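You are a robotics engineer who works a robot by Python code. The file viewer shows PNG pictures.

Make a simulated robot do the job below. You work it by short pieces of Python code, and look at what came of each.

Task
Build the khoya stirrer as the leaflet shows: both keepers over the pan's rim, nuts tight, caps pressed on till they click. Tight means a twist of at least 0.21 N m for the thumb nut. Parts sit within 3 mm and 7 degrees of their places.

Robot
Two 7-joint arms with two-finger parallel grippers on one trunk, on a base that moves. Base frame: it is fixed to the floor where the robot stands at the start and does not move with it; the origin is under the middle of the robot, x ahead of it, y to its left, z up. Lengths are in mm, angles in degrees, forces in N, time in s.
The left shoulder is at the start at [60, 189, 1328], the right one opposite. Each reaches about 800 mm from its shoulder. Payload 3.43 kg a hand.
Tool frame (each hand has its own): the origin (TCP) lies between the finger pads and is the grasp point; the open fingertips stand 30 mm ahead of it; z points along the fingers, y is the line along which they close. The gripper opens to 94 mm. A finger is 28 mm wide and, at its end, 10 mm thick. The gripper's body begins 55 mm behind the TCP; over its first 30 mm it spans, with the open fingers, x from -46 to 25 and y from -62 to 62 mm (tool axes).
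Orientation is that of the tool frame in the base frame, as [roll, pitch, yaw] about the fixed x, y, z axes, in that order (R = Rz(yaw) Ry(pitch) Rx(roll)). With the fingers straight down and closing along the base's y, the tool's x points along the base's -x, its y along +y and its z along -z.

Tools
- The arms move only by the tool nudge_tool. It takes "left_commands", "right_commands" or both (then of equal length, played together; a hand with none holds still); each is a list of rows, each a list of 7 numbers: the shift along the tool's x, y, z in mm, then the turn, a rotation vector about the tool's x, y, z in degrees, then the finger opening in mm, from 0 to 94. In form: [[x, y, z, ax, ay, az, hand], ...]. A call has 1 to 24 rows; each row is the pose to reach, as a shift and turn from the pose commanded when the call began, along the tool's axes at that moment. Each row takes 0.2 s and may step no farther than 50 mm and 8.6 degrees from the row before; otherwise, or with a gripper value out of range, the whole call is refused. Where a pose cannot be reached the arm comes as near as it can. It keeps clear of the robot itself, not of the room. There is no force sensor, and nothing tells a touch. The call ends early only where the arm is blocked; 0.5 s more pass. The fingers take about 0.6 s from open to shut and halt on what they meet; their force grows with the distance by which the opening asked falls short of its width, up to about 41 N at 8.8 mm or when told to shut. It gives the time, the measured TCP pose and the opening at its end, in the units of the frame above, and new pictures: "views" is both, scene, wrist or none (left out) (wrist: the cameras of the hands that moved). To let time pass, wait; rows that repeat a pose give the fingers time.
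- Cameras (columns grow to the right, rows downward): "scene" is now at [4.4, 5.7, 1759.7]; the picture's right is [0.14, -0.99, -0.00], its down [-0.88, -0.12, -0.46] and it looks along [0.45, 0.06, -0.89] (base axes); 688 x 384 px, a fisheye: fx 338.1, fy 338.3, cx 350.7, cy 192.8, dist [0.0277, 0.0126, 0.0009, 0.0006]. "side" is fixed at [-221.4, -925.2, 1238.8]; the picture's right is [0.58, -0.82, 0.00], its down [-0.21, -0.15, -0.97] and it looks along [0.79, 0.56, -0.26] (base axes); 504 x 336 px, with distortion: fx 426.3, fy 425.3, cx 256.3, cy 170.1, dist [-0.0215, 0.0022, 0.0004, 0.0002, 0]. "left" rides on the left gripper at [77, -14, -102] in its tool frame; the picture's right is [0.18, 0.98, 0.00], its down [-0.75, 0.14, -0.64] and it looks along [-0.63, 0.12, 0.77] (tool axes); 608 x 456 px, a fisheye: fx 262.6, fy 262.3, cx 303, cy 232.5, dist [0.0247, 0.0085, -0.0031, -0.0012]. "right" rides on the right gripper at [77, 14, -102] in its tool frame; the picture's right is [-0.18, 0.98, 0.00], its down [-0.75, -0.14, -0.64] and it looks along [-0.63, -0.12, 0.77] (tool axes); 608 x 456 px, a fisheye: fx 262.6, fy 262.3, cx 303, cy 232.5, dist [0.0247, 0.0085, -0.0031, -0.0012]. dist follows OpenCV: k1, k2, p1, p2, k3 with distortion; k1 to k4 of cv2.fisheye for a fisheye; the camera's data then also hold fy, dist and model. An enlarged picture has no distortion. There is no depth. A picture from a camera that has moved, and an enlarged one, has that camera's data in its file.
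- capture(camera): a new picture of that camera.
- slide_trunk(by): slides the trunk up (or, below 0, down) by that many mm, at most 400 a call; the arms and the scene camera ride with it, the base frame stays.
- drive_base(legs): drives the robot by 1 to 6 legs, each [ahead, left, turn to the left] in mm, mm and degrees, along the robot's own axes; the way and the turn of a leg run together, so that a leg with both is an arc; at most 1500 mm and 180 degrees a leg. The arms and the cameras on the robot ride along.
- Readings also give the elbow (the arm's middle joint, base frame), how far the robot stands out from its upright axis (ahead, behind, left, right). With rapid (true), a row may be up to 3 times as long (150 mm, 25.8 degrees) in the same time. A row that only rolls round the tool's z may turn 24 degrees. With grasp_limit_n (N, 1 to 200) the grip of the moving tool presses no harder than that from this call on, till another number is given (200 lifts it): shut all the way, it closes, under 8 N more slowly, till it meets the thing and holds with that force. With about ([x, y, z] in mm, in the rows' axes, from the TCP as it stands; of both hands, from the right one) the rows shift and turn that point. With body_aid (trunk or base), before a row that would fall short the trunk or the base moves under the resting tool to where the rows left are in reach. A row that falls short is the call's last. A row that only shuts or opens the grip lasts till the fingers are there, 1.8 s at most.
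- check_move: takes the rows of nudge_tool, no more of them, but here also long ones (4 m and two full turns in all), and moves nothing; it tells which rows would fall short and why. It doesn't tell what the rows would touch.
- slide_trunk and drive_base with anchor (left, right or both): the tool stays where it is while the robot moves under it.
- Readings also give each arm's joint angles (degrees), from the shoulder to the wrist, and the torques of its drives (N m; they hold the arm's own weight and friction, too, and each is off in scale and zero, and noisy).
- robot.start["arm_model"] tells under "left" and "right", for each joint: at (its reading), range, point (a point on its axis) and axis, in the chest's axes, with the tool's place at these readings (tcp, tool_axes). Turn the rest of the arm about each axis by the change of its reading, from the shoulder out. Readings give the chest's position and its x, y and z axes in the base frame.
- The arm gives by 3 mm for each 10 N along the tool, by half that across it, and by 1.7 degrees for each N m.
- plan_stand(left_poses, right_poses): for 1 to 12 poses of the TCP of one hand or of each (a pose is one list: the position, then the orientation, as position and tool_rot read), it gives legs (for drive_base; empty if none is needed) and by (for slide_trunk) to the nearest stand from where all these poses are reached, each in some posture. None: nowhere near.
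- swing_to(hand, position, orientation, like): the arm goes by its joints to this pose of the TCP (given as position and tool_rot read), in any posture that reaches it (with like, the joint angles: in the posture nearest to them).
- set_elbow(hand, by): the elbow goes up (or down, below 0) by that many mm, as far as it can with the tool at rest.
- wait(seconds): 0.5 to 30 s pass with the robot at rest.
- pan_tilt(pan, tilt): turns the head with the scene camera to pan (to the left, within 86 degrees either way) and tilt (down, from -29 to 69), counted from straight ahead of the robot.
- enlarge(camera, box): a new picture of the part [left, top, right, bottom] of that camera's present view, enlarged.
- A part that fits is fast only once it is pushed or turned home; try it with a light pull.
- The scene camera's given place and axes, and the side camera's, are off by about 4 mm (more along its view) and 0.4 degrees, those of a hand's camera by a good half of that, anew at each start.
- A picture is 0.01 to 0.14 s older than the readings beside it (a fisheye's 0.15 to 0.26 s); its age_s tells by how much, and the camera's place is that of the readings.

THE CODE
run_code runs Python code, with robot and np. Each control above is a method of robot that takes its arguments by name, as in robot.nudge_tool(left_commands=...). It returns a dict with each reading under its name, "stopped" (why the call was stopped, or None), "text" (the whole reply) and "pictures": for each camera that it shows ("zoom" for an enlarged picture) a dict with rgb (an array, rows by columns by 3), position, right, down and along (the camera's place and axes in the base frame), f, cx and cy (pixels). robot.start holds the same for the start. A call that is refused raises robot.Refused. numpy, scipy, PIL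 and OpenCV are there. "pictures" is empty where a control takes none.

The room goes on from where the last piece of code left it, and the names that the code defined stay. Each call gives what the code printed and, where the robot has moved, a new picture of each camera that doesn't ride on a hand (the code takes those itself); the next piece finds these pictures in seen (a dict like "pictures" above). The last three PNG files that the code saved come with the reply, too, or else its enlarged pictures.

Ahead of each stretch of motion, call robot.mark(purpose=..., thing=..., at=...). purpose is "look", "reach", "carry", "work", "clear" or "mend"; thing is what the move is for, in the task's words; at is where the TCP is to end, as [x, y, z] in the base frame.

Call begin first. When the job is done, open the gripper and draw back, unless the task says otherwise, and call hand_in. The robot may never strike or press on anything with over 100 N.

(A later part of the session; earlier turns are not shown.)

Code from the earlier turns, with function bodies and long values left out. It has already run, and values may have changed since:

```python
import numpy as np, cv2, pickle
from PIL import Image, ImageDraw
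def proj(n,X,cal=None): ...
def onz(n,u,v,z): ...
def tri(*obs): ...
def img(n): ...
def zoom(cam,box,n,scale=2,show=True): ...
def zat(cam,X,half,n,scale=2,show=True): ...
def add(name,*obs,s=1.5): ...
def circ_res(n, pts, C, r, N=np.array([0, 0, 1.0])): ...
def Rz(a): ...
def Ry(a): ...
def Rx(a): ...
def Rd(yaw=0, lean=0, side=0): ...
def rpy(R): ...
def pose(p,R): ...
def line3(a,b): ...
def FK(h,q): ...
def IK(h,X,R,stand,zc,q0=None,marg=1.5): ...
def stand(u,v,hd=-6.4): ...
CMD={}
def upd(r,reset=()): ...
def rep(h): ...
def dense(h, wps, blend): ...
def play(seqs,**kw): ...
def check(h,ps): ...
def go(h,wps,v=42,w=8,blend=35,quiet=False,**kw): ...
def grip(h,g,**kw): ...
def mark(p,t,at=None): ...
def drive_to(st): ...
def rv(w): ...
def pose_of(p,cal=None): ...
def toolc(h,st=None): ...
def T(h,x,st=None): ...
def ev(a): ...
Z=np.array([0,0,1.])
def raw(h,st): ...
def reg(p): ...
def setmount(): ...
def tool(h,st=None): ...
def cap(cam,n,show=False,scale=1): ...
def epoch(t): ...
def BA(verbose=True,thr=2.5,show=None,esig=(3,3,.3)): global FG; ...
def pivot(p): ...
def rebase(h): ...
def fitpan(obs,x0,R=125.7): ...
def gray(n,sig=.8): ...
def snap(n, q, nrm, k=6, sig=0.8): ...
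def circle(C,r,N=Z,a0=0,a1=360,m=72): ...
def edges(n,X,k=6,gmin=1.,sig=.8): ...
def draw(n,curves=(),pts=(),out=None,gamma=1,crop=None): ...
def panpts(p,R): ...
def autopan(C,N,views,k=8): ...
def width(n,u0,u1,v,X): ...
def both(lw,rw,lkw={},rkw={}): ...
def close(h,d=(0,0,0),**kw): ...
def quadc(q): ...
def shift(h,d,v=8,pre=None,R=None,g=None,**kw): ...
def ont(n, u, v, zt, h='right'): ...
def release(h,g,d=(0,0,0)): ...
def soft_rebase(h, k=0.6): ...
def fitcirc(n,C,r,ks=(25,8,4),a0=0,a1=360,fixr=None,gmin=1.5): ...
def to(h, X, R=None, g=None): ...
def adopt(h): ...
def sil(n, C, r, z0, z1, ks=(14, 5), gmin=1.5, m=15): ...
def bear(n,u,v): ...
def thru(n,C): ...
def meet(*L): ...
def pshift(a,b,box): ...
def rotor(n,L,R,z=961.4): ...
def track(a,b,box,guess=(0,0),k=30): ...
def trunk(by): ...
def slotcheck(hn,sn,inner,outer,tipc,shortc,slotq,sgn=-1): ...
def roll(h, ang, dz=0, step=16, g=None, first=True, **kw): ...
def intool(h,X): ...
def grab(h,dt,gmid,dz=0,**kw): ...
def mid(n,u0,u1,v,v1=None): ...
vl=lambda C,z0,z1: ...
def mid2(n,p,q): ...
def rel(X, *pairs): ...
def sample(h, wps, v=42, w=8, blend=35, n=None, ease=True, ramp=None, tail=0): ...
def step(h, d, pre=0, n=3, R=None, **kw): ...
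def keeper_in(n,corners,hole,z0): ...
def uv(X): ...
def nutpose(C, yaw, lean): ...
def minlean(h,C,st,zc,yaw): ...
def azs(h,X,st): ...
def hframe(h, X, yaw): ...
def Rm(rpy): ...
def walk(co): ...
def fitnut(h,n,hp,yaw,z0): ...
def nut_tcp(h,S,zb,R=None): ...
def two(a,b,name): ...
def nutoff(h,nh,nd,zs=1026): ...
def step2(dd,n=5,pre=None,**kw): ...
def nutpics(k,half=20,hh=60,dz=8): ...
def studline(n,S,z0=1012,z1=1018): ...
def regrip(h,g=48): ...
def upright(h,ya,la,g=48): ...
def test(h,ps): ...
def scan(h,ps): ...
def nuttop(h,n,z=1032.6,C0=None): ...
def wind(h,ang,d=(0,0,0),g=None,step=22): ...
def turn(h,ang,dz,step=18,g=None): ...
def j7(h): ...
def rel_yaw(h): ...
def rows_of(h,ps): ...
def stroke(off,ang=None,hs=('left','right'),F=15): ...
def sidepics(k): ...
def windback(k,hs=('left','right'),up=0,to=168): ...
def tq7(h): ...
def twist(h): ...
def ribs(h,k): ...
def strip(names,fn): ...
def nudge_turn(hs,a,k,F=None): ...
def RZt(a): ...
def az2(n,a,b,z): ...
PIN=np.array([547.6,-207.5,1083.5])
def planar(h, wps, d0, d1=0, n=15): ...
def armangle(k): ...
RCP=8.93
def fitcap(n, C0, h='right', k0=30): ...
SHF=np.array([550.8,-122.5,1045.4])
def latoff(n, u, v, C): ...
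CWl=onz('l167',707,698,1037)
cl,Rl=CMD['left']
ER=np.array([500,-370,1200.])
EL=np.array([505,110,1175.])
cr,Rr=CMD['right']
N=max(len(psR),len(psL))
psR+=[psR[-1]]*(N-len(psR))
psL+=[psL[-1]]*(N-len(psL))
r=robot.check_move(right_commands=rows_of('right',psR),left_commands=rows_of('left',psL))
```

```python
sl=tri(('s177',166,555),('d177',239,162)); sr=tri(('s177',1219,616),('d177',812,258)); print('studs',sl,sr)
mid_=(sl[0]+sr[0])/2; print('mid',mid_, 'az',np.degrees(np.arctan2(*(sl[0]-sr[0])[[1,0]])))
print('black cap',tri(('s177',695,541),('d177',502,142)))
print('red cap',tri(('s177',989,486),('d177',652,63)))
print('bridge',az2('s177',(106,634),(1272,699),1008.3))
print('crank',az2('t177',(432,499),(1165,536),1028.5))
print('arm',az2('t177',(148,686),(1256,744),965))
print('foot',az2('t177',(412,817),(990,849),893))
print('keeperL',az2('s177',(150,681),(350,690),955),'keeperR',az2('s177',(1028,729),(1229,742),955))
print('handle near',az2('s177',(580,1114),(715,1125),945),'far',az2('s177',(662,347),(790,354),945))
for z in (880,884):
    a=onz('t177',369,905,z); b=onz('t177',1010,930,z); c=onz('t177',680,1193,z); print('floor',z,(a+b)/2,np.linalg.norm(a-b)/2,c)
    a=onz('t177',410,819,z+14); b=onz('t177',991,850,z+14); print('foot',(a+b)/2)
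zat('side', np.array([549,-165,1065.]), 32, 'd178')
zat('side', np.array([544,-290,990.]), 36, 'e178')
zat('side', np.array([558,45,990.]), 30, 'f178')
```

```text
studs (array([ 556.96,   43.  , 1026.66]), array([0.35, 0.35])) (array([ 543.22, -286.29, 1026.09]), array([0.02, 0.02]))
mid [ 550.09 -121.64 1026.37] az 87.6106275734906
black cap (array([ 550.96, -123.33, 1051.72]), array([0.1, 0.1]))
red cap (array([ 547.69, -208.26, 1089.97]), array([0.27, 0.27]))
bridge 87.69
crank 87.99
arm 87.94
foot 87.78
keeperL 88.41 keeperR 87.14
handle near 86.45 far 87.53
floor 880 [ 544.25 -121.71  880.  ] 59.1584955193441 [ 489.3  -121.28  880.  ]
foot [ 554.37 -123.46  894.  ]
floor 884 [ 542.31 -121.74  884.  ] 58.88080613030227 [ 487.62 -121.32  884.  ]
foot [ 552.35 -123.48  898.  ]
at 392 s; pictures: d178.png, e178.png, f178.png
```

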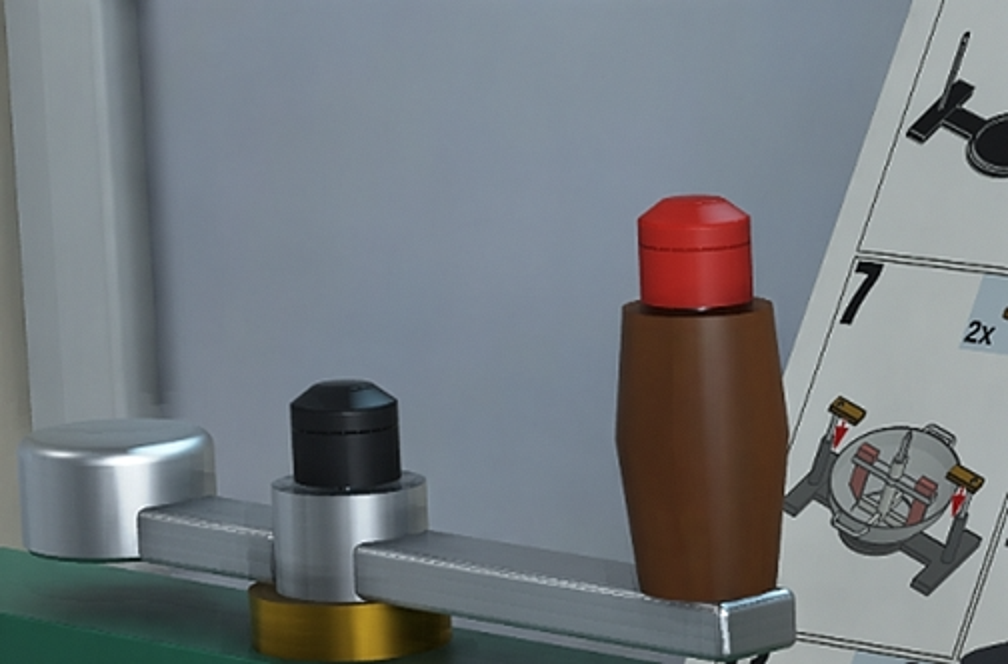

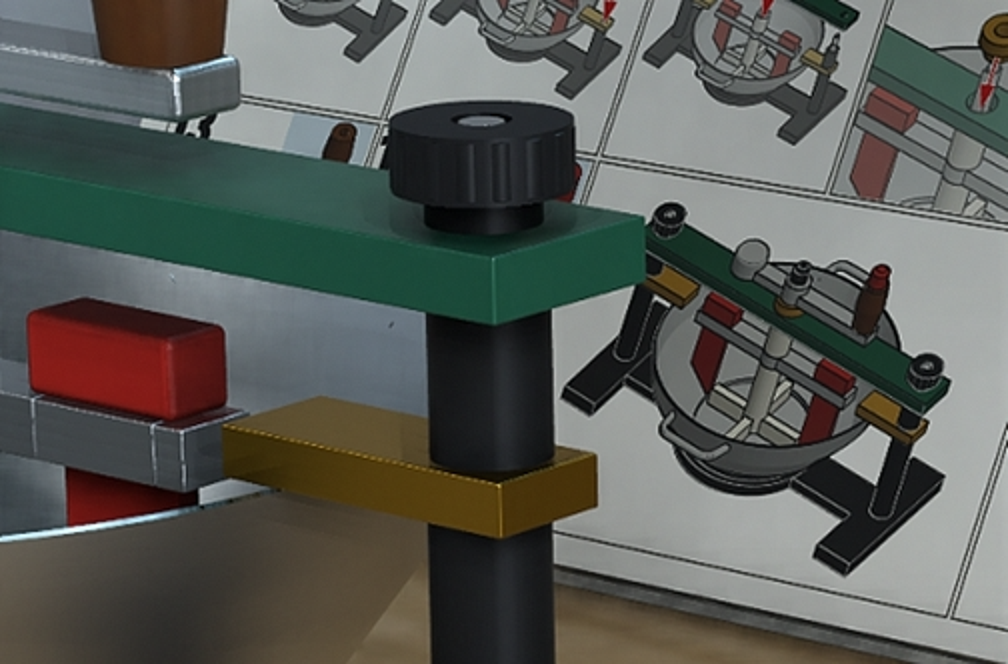

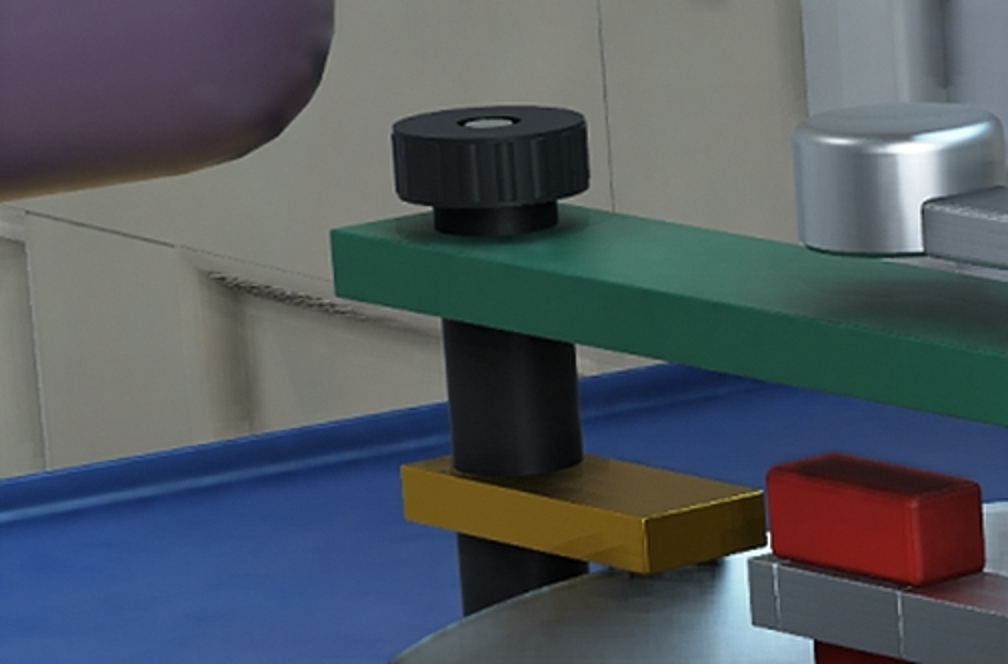

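```python
from PIL import Image
pts={'L':np.array([557,43,1026.5]),'R':np.array([543.2,-286.3,1026.1]),'K':np.array([551,-123,1049.]),'C':np.array([547.7,-208,1087.])}
ims=[];ims2=[]
for k,X in pts.items():
    zat('scene',X,12,'s179'+k,show=False); zat('side',X,12,'d179'+k,show=False)
    for cam,L_ in (('s',ims),('d',ims2)):
        n=cam+'179'+k; im=img(n); u,v=proj(n,X); d=ImageDraw.Draw(im); d.line([u-8,v,u+8,v],fill='lime'); d.line([u,v-8,u,v+8],fill='lime')
        if k in 'KC':
            d.line([tuple(x) for x in proj(n,circle(X-[0,0,0.5],RCP,Z,0,360))],fill='yellow')
        else:
            d.line([tuple(x) for x in proj(n,circle(X,4.0,Z,0,360))],fill='yellow'); 
        print(n,np.round([u,v],1),im.size)
        L_.append(im.crop((int(u)-200,int(v)-200,int(u)+200,int(v)+200)))
M=Image.new('RGB',(1600,800))
for i,im in enumerate(ims): M.paste(im,(400*i,0))
for i,im in enumerate(ims2): M.paste(im,(400*i,400))
M.save('m179.png')
```

```text
s179L [683.2 687.8] (1376, 1376)
d179L [501.3 342.9] (1008, 664)
s179R [679.1 682.3] (1376, 1376)
d179R [515.  323.7] (1008, 664)
s179K [685.8 693.1] (1376, 1376)
d179K [516.4 340.2] (1008, 664)
s179C [689.8 683.5] (1376, 1376)
d179C [511.5 345.6] (1008, 664)
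at 392 s; pictures: m179.png
```

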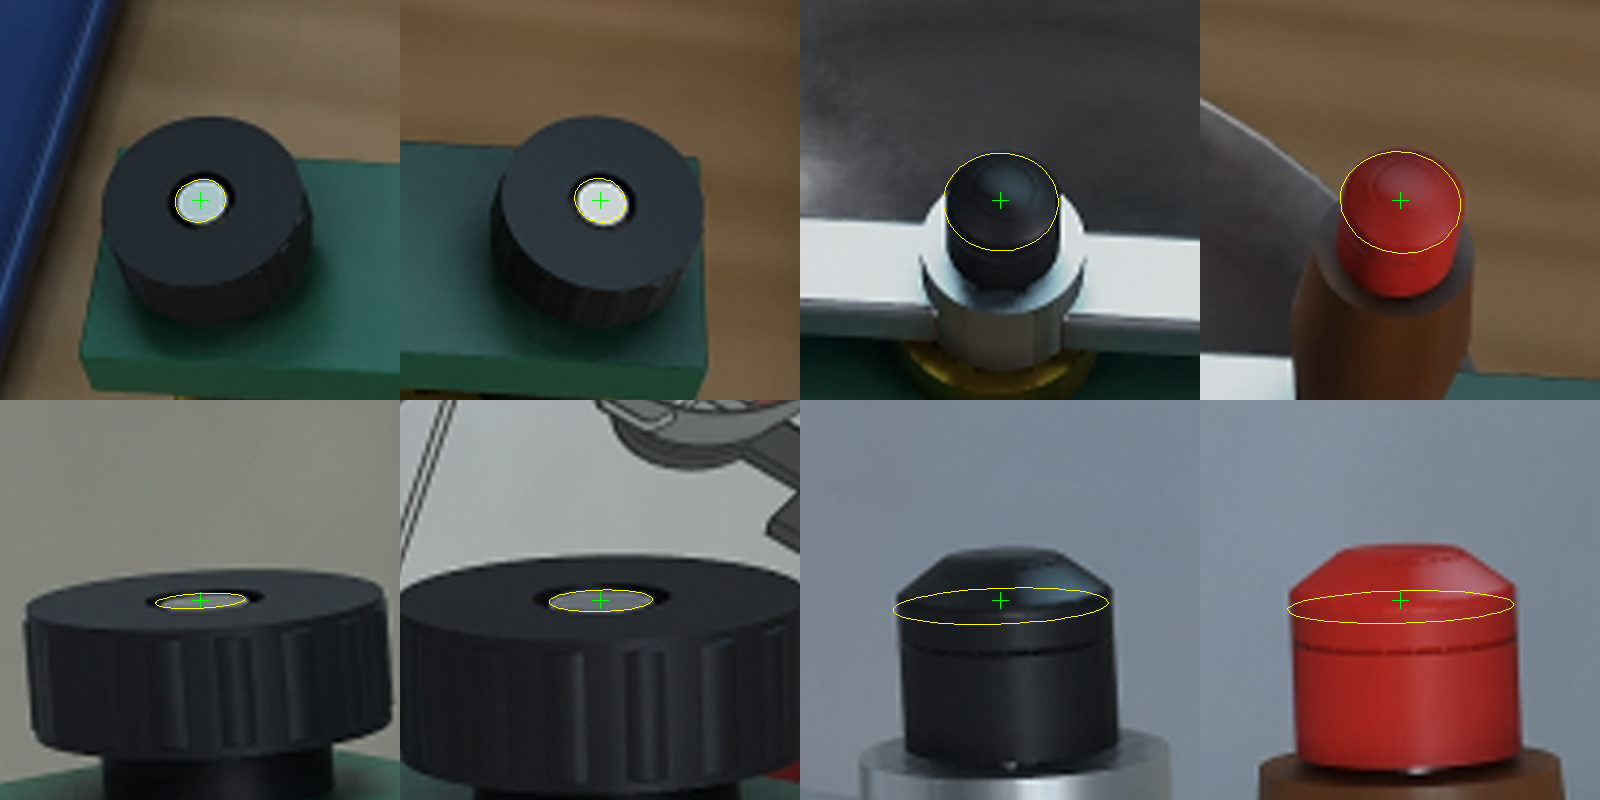

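Request:
hand_in()

```text
Handed in.
```

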